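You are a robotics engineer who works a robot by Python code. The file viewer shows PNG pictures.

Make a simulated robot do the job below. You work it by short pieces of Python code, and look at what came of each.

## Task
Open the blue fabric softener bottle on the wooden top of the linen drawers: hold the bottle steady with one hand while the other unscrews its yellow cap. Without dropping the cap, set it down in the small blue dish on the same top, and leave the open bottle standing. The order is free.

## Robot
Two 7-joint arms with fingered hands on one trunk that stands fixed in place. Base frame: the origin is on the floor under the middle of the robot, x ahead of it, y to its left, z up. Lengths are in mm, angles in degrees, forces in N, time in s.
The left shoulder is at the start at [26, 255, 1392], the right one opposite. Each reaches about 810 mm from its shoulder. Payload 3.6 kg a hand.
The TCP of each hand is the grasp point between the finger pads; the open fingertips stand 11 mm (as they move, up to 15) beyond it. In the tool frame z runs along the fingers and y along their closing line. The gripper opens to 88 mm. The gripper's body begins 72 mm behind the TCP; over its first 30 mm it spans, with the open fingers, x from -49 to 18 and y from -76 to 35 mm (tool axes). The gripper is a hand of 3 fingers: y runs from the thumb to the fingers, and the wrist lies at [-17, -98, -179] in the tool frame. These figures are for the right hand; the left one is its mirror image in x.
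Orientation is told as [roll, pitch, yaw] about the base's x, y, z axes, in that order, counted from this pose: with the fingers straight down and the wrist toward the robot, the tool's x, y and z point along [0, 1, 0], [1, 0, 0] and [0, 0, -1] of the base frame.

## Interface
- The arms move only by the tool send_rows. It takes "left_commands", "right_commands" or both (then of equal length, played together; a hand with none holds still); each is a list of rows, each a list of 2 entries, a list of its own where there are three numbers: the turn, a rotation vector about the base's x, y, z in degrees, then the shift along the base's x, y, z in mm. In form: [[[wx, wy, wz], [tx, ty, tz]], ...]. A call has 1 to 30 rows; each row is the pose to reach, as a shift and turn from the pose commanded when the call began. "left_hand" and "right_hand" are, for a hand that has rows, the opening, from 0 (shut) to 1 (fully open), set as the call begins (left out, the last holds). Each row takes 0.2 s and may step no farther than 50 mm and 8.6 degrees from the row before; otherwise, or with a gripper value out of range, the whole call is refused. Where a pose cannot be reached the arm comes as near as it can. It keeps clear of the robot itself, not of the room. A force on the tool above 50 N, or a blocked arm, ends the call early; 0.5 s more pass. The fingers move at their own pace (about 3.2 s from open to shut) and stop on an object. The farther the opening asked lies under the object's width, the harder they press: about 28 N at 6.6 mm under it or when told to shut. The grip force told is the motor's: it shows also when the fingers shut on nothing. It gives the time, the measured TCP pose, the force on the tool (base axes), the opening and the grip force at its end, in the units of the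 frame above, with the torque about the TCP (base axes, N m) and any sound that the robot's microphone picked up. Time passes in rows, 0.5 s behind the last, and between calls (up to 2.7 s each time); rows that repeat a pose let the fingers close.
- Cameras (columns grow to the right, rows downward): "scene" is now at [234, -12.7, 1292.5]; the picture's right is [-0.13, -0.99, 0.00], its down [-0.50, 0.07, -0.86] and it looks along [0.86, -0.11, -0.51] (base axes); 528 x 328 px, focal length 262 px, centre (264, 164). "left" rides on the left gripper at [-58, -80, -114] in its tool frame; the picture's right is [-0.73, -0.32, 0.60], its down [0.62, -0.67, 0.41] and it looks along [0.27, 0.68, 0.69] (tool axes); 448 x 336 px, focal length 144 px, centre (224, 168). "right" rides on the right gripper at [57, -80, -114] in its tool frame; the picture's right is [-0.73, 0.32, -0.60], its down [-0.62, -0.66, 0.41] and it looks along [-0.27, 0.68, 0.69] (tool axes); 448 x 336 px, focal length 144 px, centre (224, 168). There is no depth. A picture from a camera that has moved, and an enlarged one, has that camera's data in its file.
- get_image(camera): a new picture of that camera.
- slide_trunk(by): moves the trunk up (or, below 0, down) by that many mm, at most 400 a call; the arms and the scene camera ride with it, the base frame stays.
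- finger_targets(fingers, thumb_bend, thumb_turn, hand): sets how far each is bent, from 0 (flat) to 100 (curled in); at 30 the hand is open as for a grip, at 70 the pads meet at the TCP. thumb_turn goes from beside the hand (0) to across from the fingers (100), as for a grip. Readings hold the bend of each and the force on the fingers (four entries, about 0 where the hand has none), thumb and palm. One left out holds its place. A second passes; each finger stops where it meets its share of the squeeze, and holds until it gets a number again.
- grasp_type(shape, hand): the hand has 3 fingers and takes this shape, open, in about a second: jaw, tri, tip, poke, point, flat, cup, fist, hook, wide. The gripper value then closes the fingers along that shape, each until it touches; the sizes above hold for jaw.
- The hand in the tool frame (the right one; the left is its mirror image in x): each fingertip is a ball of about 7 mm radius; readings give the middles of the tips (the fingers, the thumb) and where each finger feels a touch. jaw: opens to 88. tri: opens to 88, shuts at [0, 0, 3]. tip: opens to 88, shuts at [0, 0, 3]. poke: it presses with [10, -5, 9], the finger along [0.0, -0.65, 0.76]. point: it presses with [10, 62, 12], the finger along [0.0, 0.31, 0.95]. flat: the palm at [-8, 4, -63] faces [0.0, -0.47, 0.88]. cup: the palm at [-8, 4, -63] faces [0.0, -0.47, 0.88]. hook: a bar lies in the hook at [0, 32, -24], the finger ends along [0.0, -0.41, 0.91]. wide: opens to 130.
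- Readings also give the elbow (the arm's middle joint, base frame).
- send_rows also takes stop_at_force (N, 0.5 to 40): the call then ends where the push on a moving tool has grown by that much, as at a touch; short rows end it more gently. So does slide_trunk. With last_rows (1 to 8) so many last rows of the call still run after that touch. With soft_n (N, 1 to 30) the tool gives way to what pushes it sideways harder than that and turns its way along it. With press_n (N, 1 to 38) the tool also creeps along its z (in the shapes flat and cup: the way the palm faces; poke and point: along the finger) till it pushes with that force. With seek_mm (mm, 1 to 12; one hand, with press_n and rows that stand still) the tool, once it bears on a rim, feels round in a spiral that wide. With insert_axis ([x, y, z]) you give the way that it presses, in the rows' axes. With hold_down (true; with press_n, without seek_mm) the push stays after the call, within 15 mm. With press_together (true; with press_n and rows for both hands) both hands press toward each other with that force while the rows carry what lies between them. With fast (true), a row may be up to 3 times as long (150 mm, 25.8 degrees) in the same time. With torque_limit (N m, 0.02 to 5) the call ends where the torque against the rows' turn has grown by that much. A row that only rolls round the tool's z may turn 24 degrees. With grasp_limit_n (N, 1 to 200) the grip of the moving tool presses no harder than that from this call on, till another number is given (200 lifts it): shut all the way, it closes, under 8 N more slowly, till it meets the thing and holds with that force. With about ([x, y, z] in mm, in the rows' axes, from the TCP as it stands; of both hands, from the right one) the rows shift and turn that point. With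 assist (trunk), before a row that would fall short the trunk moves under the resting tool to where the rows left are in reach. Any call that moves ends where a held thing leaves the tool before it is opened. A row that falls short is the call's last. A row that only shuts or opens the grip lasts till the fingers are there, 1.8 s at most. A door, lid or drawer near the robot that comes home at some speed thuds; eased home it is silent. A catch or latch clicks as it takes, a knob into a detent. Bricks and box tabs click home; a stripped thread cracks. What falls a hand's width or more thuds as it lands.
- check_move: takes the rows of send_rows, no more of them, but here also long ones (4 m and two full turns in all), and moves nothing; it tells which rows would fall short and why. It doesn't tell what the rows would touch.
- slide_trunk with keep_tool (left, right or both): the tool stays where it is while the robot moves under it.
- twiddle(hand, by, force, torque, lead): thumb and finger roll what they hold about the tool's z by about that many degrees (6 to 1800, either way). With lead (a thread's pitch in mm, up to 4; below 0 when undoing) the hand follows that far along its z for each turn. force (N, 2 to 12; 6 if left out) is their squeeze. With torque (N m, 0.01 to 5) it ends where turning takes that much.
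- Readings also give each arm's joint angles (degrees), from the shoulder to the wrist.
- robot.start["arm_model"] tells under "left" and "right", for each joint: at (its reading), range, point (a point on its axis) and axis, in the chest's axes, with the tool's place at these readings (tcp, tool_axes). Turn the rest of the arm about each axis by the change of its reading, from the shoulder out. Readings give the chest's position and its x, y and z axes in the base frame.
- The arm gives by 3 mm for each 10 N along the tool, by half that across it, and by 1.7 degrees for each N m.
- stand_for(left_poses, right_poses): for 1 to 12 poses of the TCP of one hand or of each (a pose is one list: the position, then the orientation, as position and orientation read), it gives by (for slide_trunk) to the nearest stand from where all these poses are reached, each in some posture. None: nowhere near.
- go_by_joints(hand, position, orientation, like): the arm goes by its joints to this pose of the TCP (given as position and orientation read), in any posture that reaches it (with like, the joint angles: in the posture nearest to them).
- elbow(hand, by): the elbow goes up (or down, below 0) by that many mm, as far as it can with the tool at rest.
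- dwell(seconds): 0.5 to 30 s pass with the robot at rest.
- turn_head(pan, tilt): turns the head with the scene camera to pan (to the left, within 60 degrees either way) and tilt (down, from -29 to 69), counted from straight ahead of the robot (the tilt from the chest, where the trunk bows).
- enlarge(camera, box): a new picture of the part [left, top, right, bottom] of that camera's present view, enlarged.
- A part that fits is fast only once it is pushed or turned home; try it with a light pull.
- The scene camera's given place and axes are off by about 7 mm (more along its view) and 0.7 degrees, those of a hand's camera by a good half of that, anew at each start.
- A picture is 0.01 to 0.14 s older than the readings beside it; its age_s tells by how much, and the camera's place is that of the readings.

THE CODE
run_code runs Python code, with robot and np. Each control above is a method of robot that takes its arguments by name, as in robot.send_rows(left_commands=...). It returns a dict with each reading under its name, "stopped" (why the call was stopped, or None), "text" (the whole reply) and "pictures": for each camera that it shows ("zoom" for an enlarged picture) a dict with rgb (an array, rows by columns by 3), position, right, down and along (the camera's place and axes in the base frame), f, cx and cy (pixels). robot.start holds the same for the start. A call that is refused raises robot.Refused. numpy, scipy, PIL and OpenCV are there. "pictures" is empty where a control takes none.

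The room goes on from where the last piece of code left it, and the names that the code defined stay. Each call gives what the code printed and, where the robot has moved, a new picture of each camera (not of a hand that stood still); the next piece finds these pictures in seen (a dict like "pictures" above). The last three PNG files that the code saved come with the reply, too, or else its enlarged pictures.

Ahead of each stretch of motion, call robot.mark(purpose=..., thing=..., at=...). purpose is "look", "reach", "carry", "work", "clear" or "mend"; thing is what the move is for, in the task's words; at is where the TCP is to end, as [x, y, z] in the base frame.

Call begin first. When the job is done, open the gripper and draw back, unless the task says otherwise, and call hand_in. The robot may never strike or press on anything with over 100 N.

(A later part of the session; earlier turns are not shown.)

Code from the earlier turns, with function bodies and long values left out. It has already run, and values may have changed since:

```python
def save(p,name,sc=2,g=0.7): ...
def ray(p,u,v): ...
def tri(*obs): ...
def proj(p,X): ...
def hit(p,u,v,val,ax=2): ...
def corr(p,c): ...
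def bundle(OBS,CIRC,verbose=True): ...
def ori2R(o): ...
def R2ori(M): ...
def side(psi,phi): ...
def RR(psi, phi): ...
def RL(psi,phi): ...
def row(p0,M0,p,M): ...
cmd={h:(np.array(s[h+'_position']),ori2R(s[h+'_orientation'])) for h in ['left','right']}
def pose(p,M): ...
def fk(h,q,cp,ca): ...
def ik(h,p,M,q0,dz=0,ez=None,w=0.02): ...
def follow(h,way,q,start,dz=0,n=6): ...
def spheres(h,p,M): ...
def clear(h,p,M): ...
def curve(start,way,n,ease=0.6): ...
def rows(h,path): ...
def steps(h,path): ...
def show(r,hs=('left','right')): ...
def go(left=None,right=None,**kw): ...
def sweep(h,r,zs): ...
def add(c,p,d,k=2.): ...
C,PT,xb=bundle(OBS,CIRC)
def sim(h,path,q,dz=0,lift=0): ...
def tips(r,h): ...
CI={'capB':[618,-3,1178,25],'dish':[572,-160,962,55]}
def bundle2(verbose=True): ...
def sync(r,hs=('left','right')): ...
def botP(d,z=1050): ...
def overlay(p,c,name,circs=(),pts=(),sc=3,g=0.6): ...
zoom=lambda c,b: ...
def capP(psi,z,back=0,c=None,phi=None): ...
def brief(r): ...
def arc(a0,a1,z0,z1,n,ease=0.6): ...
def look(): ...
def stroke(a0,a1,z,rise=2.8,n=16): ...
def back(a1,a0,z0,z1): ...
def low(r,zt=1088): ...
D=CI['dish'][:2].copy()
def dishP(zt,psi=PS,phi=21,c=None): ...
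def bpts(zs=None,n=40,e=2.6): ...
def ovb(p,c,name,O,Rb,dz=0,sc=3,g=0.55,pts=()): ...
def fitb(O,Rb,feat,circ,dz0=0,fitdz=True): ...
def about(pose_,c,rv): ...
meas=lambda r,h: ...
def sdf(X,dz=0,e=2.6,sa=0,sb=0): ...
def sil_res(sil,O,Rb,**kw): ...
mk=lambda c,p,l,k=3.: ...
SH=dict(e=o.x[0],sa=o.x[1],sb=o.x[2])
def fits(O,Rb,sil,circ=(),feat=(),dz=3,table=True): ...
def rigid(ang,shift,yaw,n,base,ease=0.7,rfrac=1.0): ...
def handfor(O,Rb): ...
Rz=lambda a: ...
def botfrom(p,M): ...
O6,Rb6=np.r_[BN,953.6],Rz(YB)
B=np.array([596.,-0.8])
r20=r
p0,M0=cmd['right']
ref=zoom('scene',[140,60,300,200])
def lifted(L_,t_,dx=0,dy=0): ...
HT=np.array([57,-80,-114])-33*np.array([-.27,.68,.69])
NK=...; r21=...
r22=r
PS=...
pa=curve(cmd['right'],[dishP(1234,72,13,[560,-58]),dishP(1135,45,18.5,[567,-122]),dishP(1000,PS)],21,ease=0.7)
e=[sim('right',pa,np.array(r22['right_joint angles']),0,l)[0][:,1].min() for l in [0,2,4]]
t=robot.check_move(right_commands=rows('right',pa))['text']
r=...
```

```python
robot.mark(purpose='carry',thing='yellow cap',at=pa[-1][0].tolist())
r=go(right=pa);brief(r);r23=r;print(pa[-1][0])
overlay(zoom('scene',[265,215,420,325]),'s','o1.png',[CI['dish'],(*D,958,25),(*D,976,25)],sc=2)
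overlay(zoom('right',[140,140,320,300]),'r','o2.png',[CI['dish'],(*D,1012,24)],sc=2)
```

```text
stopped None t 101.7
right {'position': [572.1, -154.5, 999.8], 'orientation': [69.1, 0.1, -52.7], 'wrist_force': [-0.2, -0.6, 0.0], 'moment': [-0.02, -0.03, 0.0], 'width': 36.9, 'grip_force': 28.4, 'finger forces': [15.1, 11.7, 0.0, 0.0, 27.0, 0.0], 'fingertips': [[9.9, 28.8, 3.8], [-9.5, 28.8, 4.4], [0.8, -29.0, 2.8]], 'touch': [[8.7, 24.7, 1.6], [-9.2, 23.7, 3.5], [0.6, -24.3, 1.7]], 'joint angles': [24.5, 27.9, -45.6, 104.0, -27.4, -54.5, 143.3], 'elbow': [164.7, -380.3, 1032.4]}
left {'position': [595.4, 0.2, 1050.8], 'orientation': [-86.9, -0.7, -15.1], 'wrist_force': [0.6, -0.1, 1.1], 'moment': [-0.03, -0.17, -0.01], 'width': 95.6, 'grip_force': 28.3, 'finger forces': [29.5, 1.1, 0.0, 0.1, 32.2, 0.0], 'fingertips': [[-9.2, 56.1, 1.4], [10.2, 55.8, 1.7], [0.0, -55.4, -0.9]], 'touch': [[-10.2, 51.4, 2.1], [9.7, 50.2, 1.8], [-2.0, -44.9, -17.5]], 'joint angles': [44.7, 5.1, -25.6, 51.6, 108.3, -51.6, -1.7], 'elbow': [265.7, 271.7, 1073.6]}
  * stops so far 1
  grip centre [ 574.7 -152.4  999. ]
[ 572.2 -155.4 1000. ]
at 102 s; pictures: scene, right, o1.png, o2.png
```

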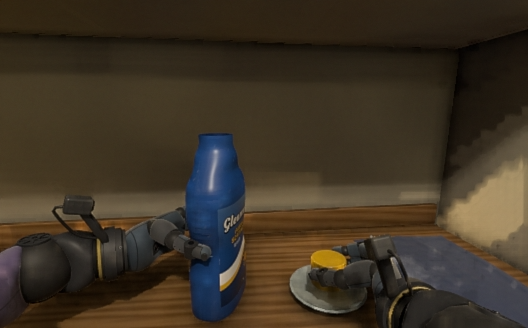

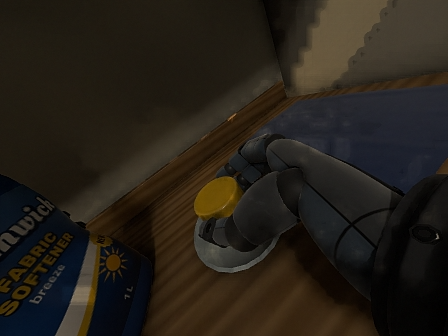

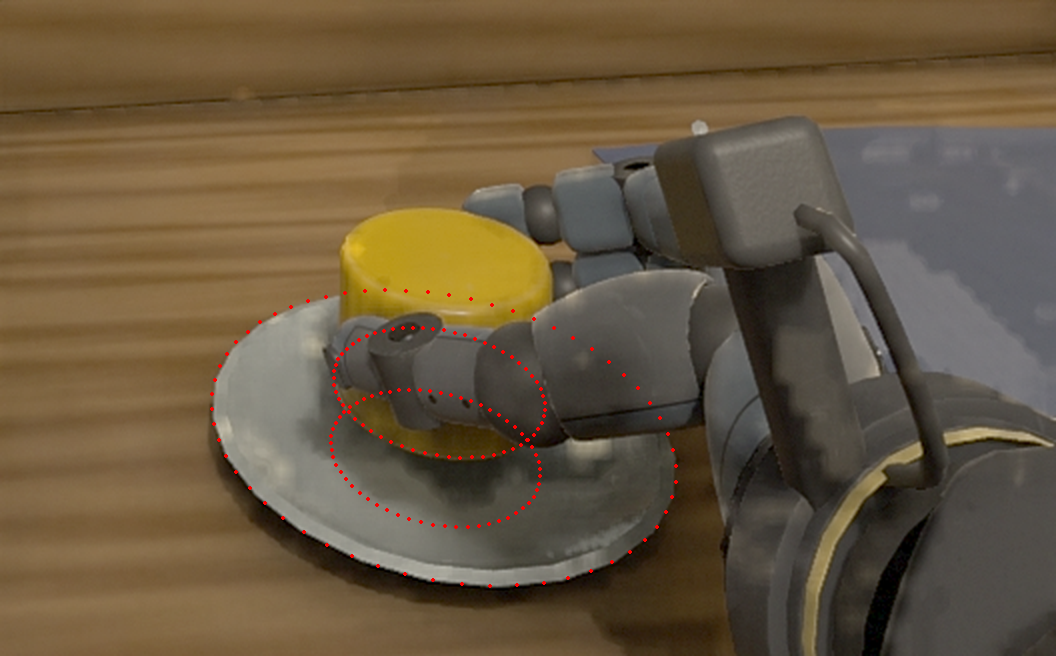

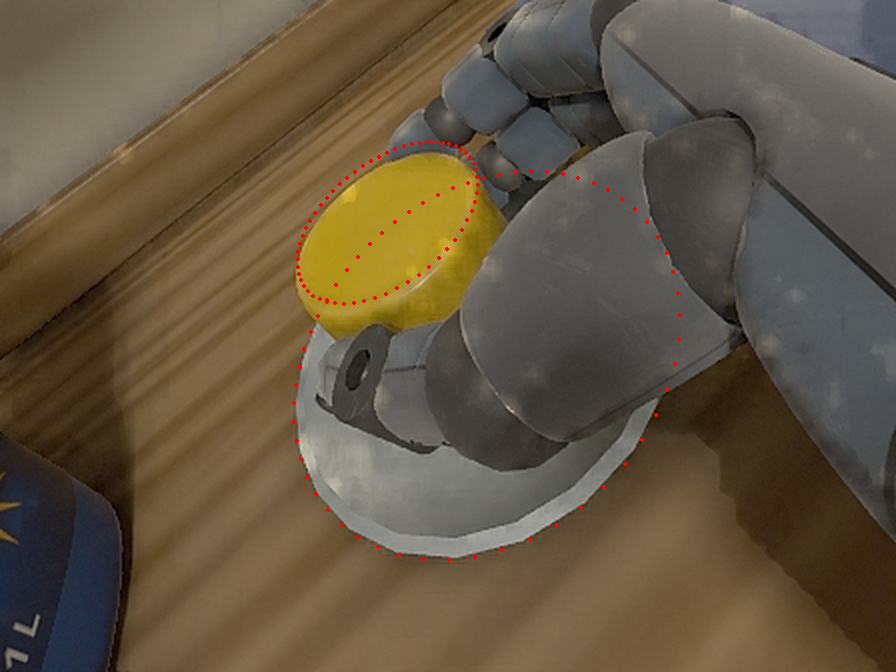

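```python
p,M=cmd['right']
pa=[(p-[0,0,d],M) for d in [4,8,11,13,14.5,16,17.5,19,20.5,22,23.5]]
robot.mark(purpose='carry',thing='yellow cap',at=(p-[0,0,18]).tolist())
r=go(right=pa,stop_at_force=2.5);brief(r);r24=r
overlay(zoom('scene',[265,215,420,325]),'s','o1.png',[CI['dish'],(*D,958,25)],sc=2)
```

```text
stopped None t 104.4
right {'position': [570.7, -154.3, 977.7], 'orientation': [69.1, 0.1, -52.7], 'wrist_force': [-0.8, 0.2, -0.2], 'moment': [0.01, -0.02, 0.0], 'width': 36.9, 'grip_force': 28.1, 'finger forces': [14.0, 12.8, 0.0, 0.1, 27.4, 0.0], 'fingertips': [[9.9, 28.8, 3.8], [-9.5, 28.8, 4.4], [-0.3, -29.1, 3.2]], 'touch': [[9.6, 24.8, 2.4], [-9.4, 23.8, 3.7], [-0.1, -23.9, 2.0]], 'joint angles': [22.8, 26.5, -45.3, 100.4, -30.9, -51.3, 145.6], 'elbow': [158.5, -374.7, 1026.3]}
left {'position': [595.4, 0.2, 1050.7], 'orientation': [-86.9, -0.7, -15.1], 'wrist_force': [0.5, 0.9, 0.1], 'moment': [-0.03, -0.16, -0.01], 'width': 95.6, 'grip_force': 28.4, 'finger forces': [29.4, 1.2, 0.0, 0.0, 32.0, 0.0], 'fingertips': [[-9.2, 56.1, 1.4], [10.2, 55.8, 1.7], [0.0, -55.4, -0.9]], 'touch': [[-9.6, 51.9, 1.7], [10.0, 50.5, 1.9], [-1.8, -45.2, -17.7]], 'joint angles': [44.7, 5.1, -25.6, 51.6, 108.3, -51.7, -1.7], 'elbow': [265.7, 271.7, 1073.6]}
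  * stops so far 1
  grip centre [ 573.3 -152.1  976.4]
at 104 s; pictures: scene, right, o1.png
```

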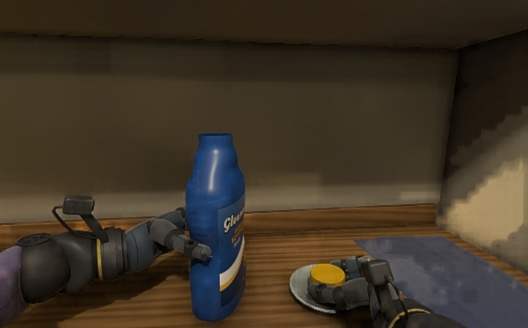

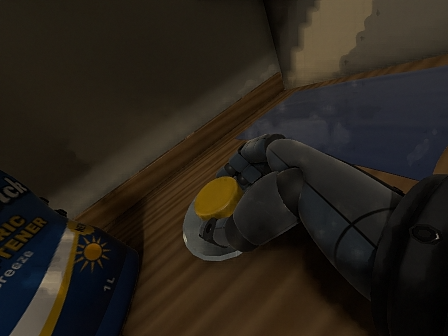

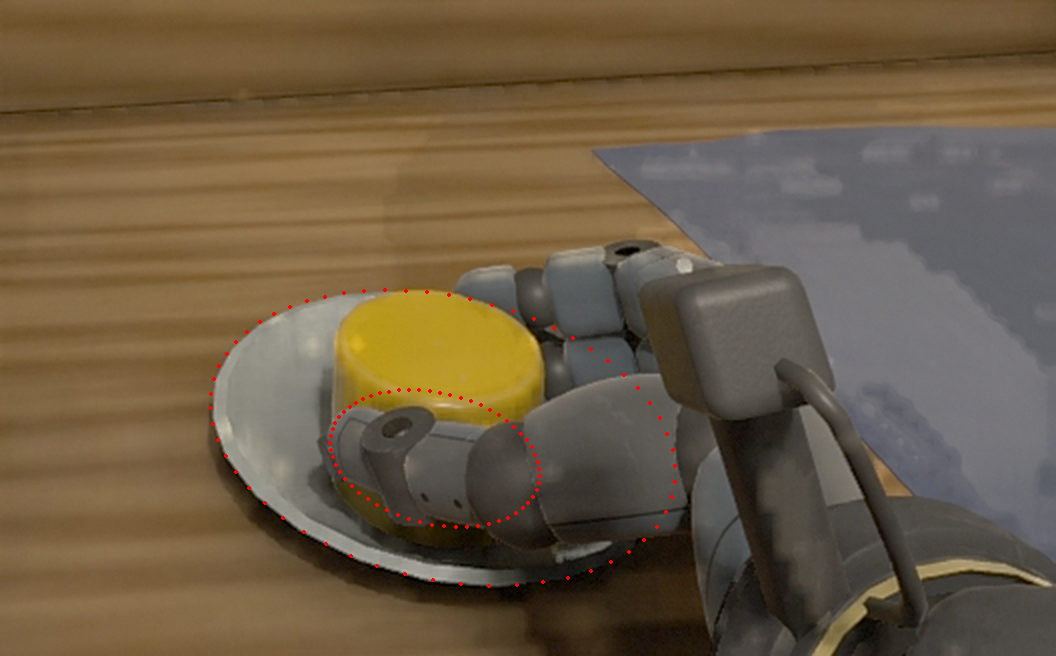

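```python
p,M=cmd['right']
pa=[(p-[0,0,d],M) for d in [0.8,1.6,2.4,3.2,4,4.8,5.6]]
robot.mark(purpose='carry',thing='yellow cap',at=(p-[0,0,2]).tolist())
r=go(right=pa,stop_at_force=2);brief(r);r25=r
overlay(zoom('scene',[265,215,420,325]),'s','o1.png',[CI['dish']],sc=2,g=0.5)
```

```text
stopped stopped in row 3 (right hand): the force on the tool changed by as much as was asked; the commanded pose now lies on the row's line, as far along as the tool got t 105.6
right {'position': [571.1, -154.4, 977.4], 'orientation': [69.1, 0.0, -52.7], 'wrist_force': [0.4, -0.7, 2.0], 'moment': [-0.01, -0.04, -0.04], 'width': 36.9, 'grip_force': 28.1, 'finger forces': [14.0, 13.1, 0.0, 0.0, 27.6, 0.0], 'fingertips': [[10.8, 28.4, 3.7], [-9.5, 28.8, 4.4], [-0.3, -29.1, 3.2]], 'touch': [[9.3, 23.3, 2.1], [-9.1, 24.4, 4.3], [-0.4, -24.2, 2.1]], 'joint angles': [22.7, 26.5, -45.2, 100.3, -31.1, -51.1, 145.6], 'elbow': [154.9, -376.3, 1024.8]}
left {'position': [595.4, 0.2, 1051.0], 'orientation': [-86.9, -0.7, -15.1], 'wrist_force': [0.8, 1.0, -3.9], 'moment': [-0.05, -0.05, 0.02], 'width': 95.6, 'grip_force': 28.4, 'finger forces': [29.6, 1.1, 0.0, 0.0, 33.0, 0.0], 'fingertips': [[-9.2, 56.1, 1.4], [10.2, 55.8, 1.7], [1.0, -54.6, -1.2]], 'touch': [[-10.0, 52.5, 1.8], [9.6, 50.9, 2.1], [-2.1, -44.5, -17.6]], 'joint angles': [44.7, 5.1, -25.6, 51.7, 108.3, -51.7, -1.6], 'elbow': [265.7, 271.7, 1073.6]}
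  * stops so far 1
  * stopped in row 3 (right hand) the force on the tool changed by as much as was asked; the commanded pose now lies on the row's line, as far along as the tool got
  grip centre [ 573.7 -152.1  976.3]
at 106 s; pictures: scene, o1.png
```

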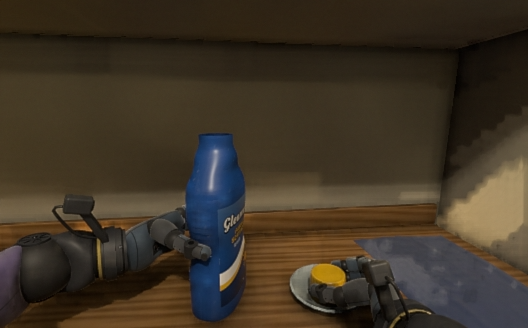

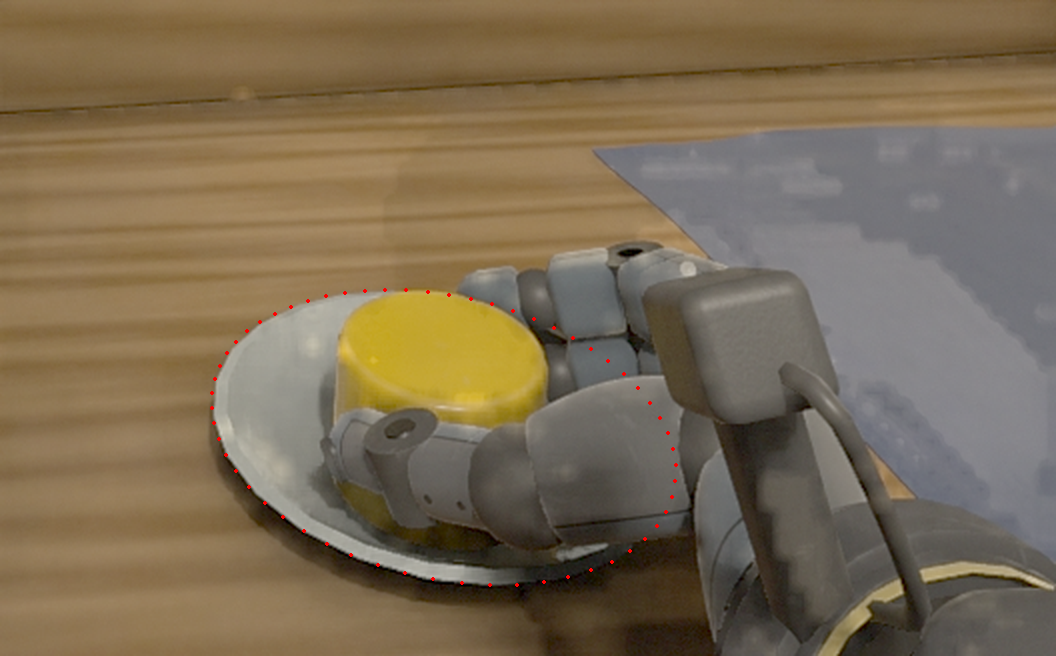

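```python
sync(r25)
p,M=cmd['right']
pr=[cmd['right']]*4+curve(cmd['right'],[(p+[0,0,18],M),(p+[-2,-1,38],M),(p+[-55,-12,85],M)],11,0.8)
p,M=cmd['left']
pl=[cmd['left']]*5+curve(cmd['left'],[(p-32*M[:,2],M),(p-60*M[:,2]+[-8,0,3],M),(p+[-20,110,20],M)],10,0.8)
print([round(float((sdf(((np.array([[-10,72,-10],[10,72,-10],[0,-72,-12]])@m.T+q_)-O6)@Rb6,3,**SH)-8).min()),1) for q_,m in pl])
print(sim('right',pr[4:],np.array(r25['right_joint angles']),0,4)[0][-1],sim('left',pl[5:],np.array(r25['left_joint angles']),0,4)[0][-1])
t=robot.check_move(left_commands=rows('left',pl),right_commands=rows('right',pr))['text'];print(t)
if t.startswith('every'):
    robot.mark(purpose='clear',thing='yellow cap and blue fabric softener bottle',at=pr[-1][0].tolist())
    r=go(left=pl,right=pr,left_hand=1.0,right_hand=0.64);brief(r);r26=r
    overlay(zoom('scene',[265,215,420,325]),'s','o1.png',[CI['dish']],sc=2,g=0.55)
    save(robot.get_image(camera='scene')['pictures']['scene'],'o2.png',3,0.55)
```

```text
[12.2, 12.2, 12.2, 12.2, 12.2, 14.1, 18.1, 23.8, 30.7, 40.2, 49.3, 56.8, 62.8, 67.0, 69.1]
[ 180.3 -449.2 1089.9  124.   -71.9    0.   187.1  241.6] [ 254.5  403.2 1117.7   65.   -44.     0.   192.3  416.8]
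every row is in reach
left fingertips at the last pose, as now bent (base frame): [[630.0, 94.0, 1081.0], [631.0, 95.0, 1061.0], [524.0, 125.0, 1069.0]]
right fingertips at the last pose, as now bent (base frame): [[539.0, -184.0, 1070.0], [534.0, -189.0, 1052.0], [501.0, -142.0, 1061.0]]
stopped None t 110.7
right {'position': [517.4, -165.7, 1062.0], 'orientation': [69.0, 0.1, -52.7], 'wrist_force': [0.1, 0.2, -0.2], 'moment': [0.03, -0.02, 0.0], 'width': 55.4, 'grip_force': 0.0, 'finger forces': [0.1, 0.1, 0.0, 0.1, 0.1, 0.0], 'fingertips': [[9.5, 36.3, 2.3], [-9.2, 36.0, 2.8], [0.1, -36.7, 1.5]], 'joint angles': [21.2, 34.1, -43.0, 123.6, -21.7, -66.6, 137.1], 'elbow': [146.9, -413.3, 1039.2]}
left {'position': [576.8, 110.3, 1070.5], 'orientation': [-86.9, -0.7, -15.1], 'wrist_force': [0.3, -0.7, 0.2], 'moment': [0.0, 0.05, 0.02], 'width': 129.4, 'grip_force': 0.0, 'finger forces': [0.1, 0.0, 0.0, 0.1, 0.0, 0.0], 'fingertips': [[-10.0, 71.7, -11.0], [9.9, 71.8, -11.0], [0.1, -72.9, -12.4]], 'joint angles': [39.1, 18.2, -20.2, 64.4, 110.8, -59.1, 4.9], 'elbow': [237.2, 343.6, 1065.8]}
  * stops so far 1
  grip centre [ 518.8 -164.3 1061.4]
at 111 s; pictures: scene, right, left, o1.png, o2.png
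```

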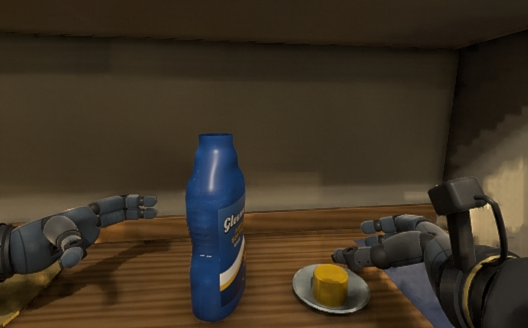

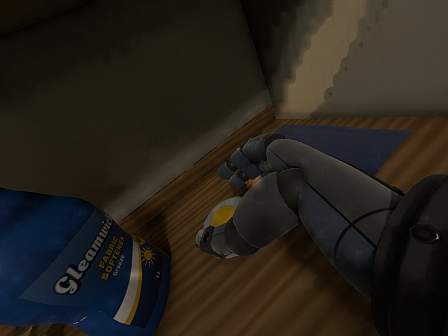

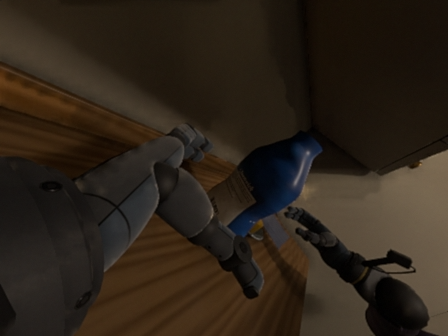

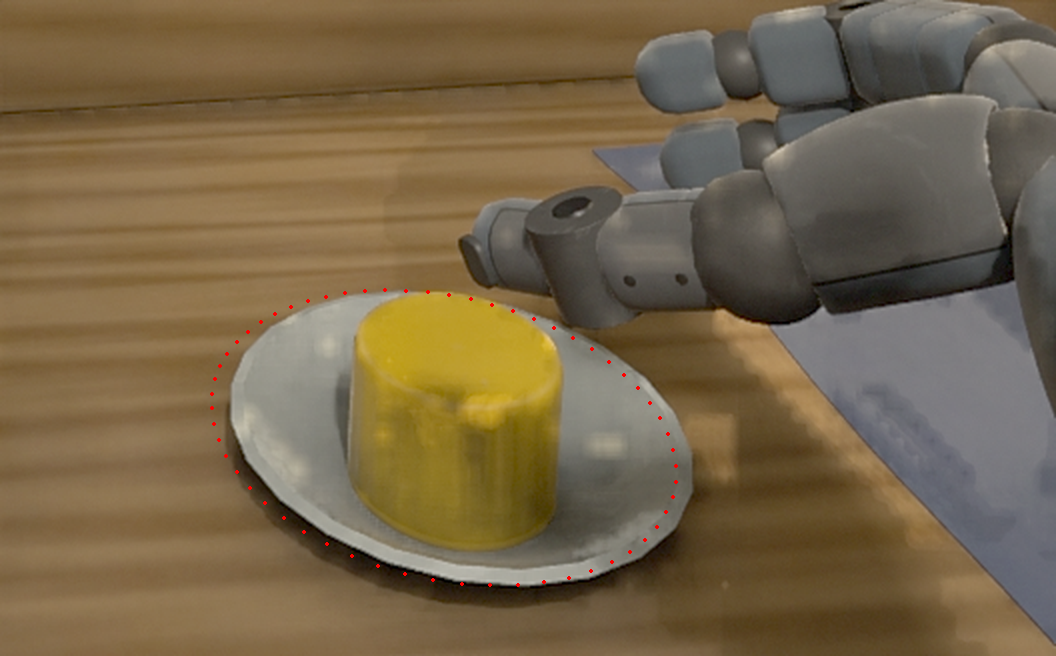

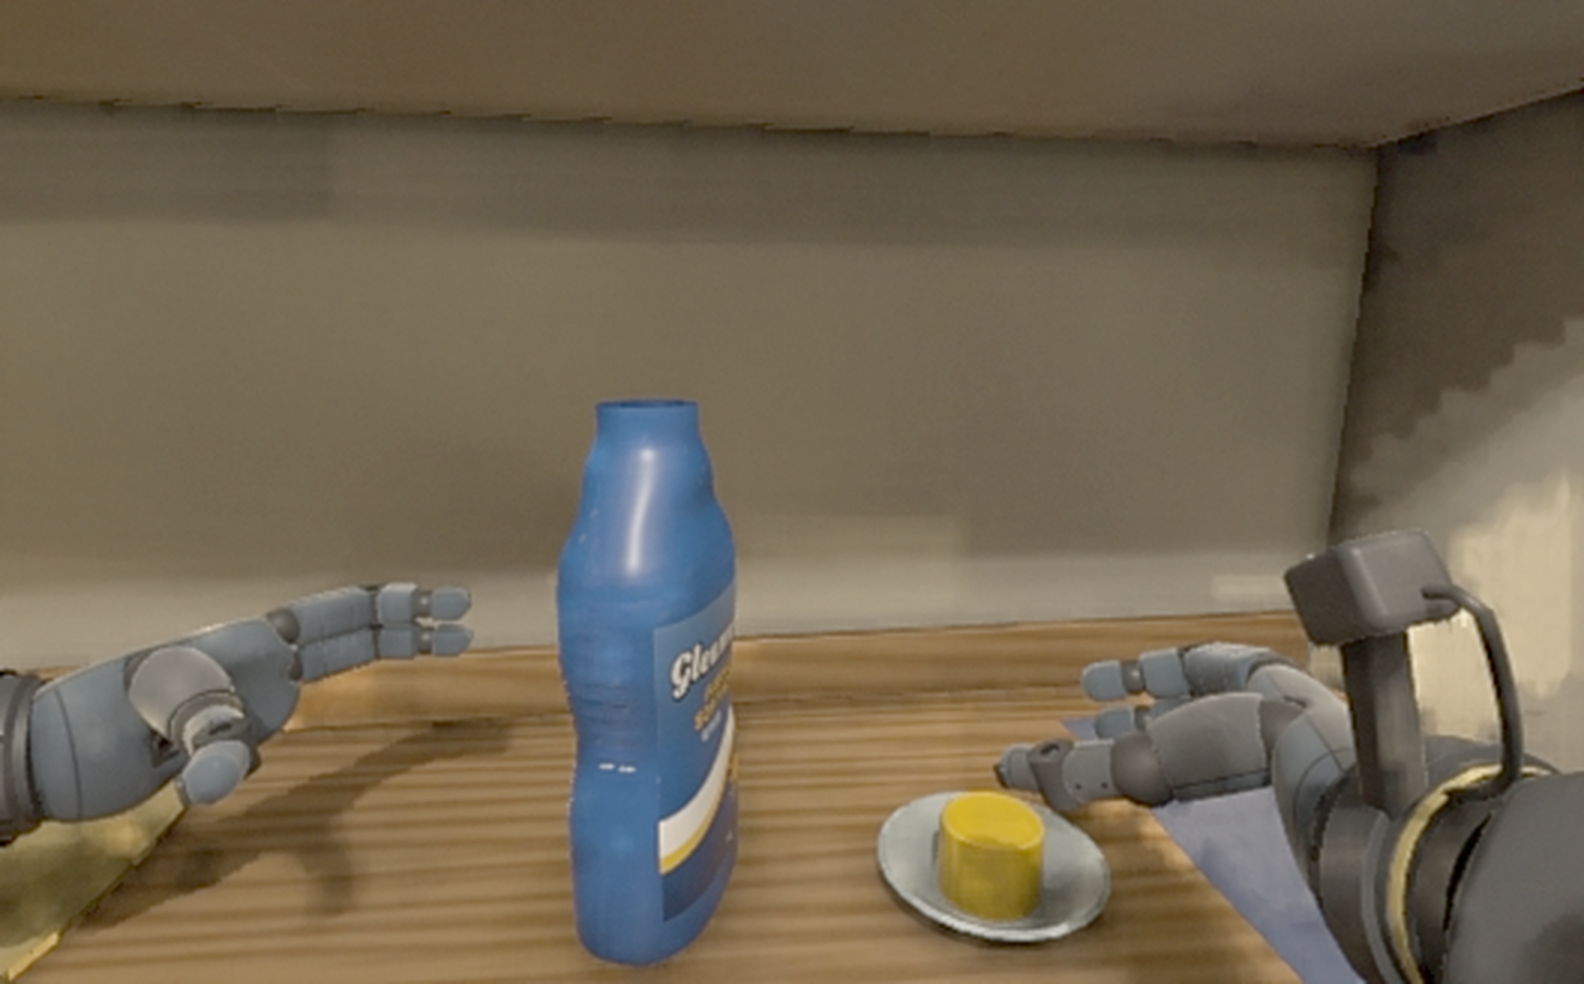

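```python
sync(r26)
pr=curve(cmd['right'],[(np.array([490,-150,1125.]),RR(33,21))],7,0.9)
pl=curve(cmd['left'],[(np.array([525,155,1105.]),cmd['left'][1])],7,0.9)
a=sim('right',pr,np.array(r26['right_joint angles']),0,4)[0];b=sim('left',pl,np.array(r26['left_joint angles']),0,4)[0];print(a[-1],b[-1])
t=robot.check_move(left_commands=rows('left',pl),right_commands=rows('right',pr))['text'];print(t)
if t.startswith('every') and a[:,1].min()>-452 and b[:,1].max()<465:
    robot.mark(purpose='clear',thing='yellow cap and blue fabric softener bottle',at=pr[-1][0].tolist())
    r=go(left=pl,right=pr,right_hand=1.0);brief(r)
    overlay(robot.get_image(camera='scene')['pictures']['scene'],'s','o1.png',pts=[PT[n] for n in ['t1','t2','t3','t5']],sc=3,g=0.55)
```

```text
[ 188.5 -411.  1063.9  134.   -88.     0.   150.1  191.7] [ 195.5  437.8 1089.    84.1  -47.5    0.   158.5  402.2]
every row is in reach
left fingertips at the last pose, as now bent (base frame): [[597.0, 146.0, 1117.0], [597.0, 147.0, 1097.0], [459.0, 186.0, 1105.0]]
right fingertips at the last pose, as now bent (base frame): [[514.0, -177.0, 1134.0], [508.0, -181.0, 1115.0], [471.0, -119.0, 1125.0]]
stopped None t 112.6
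right {'position': [487.5, -149.0, 1127.1], 'orientation': [68.9, 0.0, -57.0], 'wrist_force': [-0.4, 0.8, -0.1], 'moment': [0.0, 0.01, -0.02], 'width': 88.2, 'grip_force': 0.2, 'finger forces': [0.0, 0.1, 0.0, 0.1, 0.0, 0.0], 'fingertips': [[9.7, 50.5, 4.0], [-9.9, 50.6, 4.0], [0.3, -51.9, 0.3]], 'joint angles': [25.4, 28.2, -43.3, 134.1, -22.1, -84.9, 129.9], 'elbow': [167.1, -384.0, 1033.7]}
left {'position': [525.3, 154.8, 1107.0], 'orientation': [-87.0, -0.7, -15.1], 'wrist_force': [0.7, 0.4, 0.2], 'moment': [0.02, 0.0, -0.01], 'width': 129.4, 'grip_force': 0.0, 'finger forces': [0.1, 0.1, 0.1, 0.1, 0.0, 0.1], 'fingertips': [[-10.0, 71.7, -11.0], [9.9, 71.8, -11.0], [0.1, -72.9, -12.4]], 'joint angles': [30.3, 29.2, -17.5, 84.3, 113.1, -57.1, 15.0], 'elbow': [189.3, 399.3, 1054.0]}
  * stops so far 1
  grip centre [ 488.8 -147.3 1126.4]
at 113 s; pictures: scene, right, left, o1.png
```

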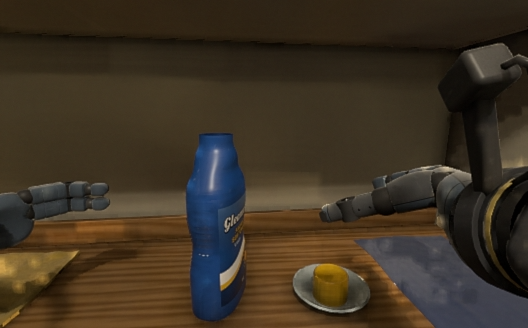

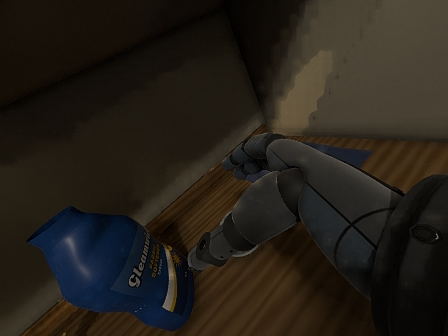

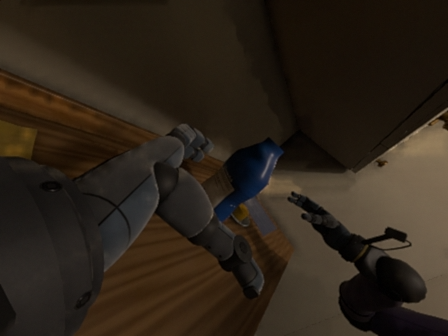

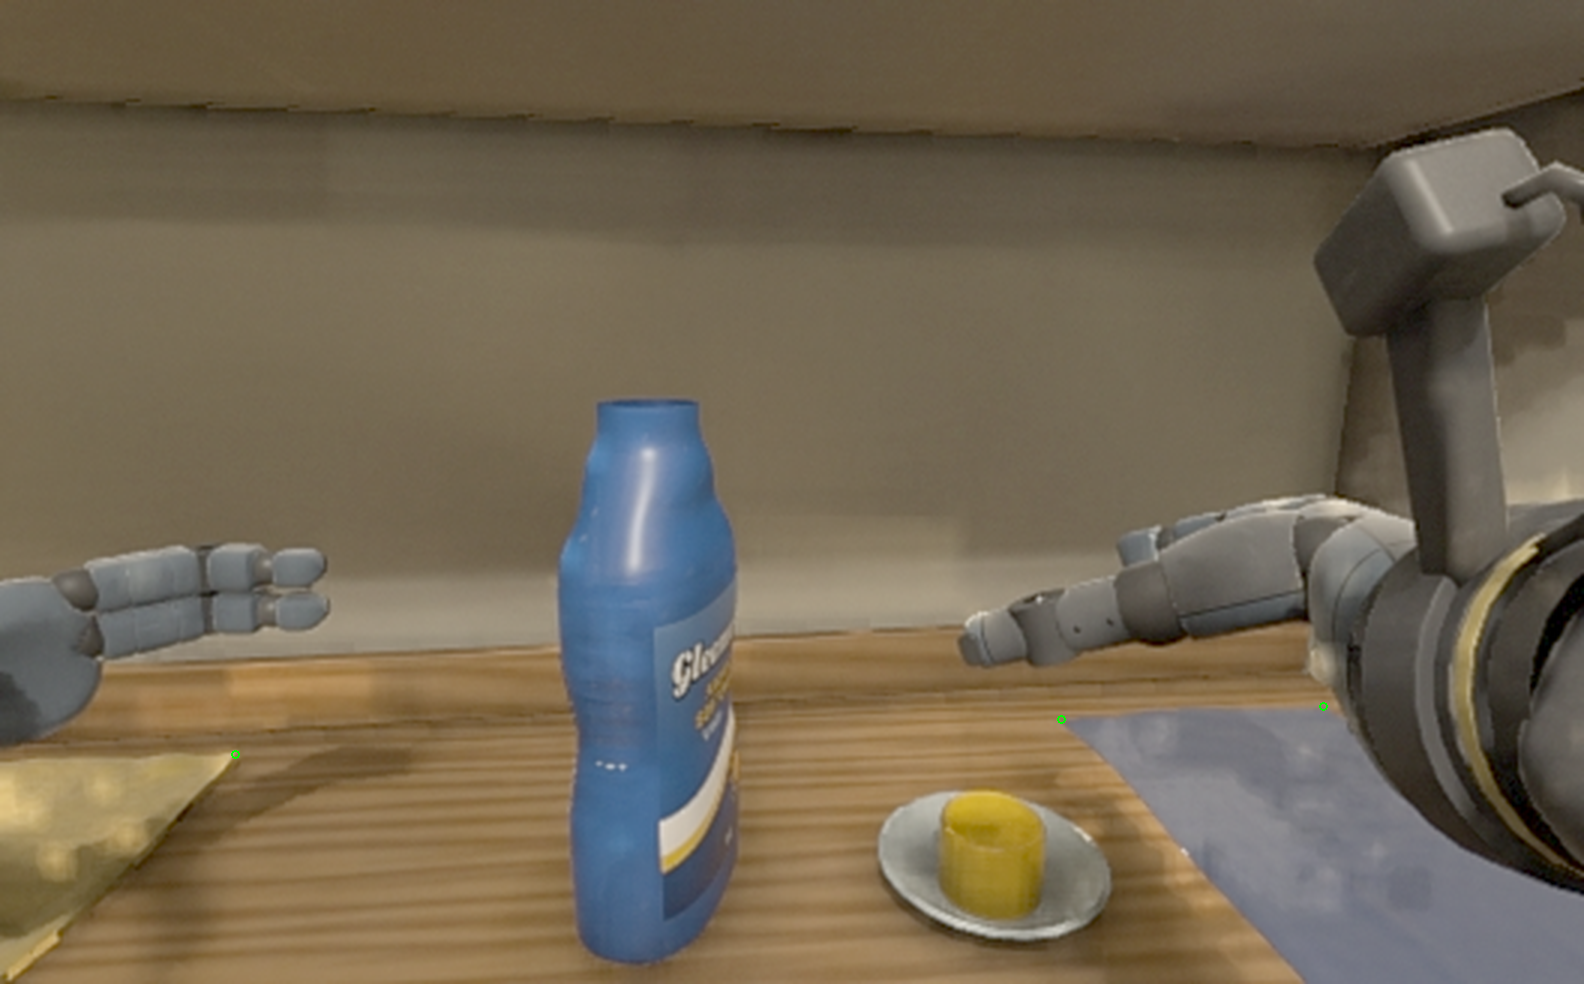

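Request:
hand_in()

```text
Handed in.
```

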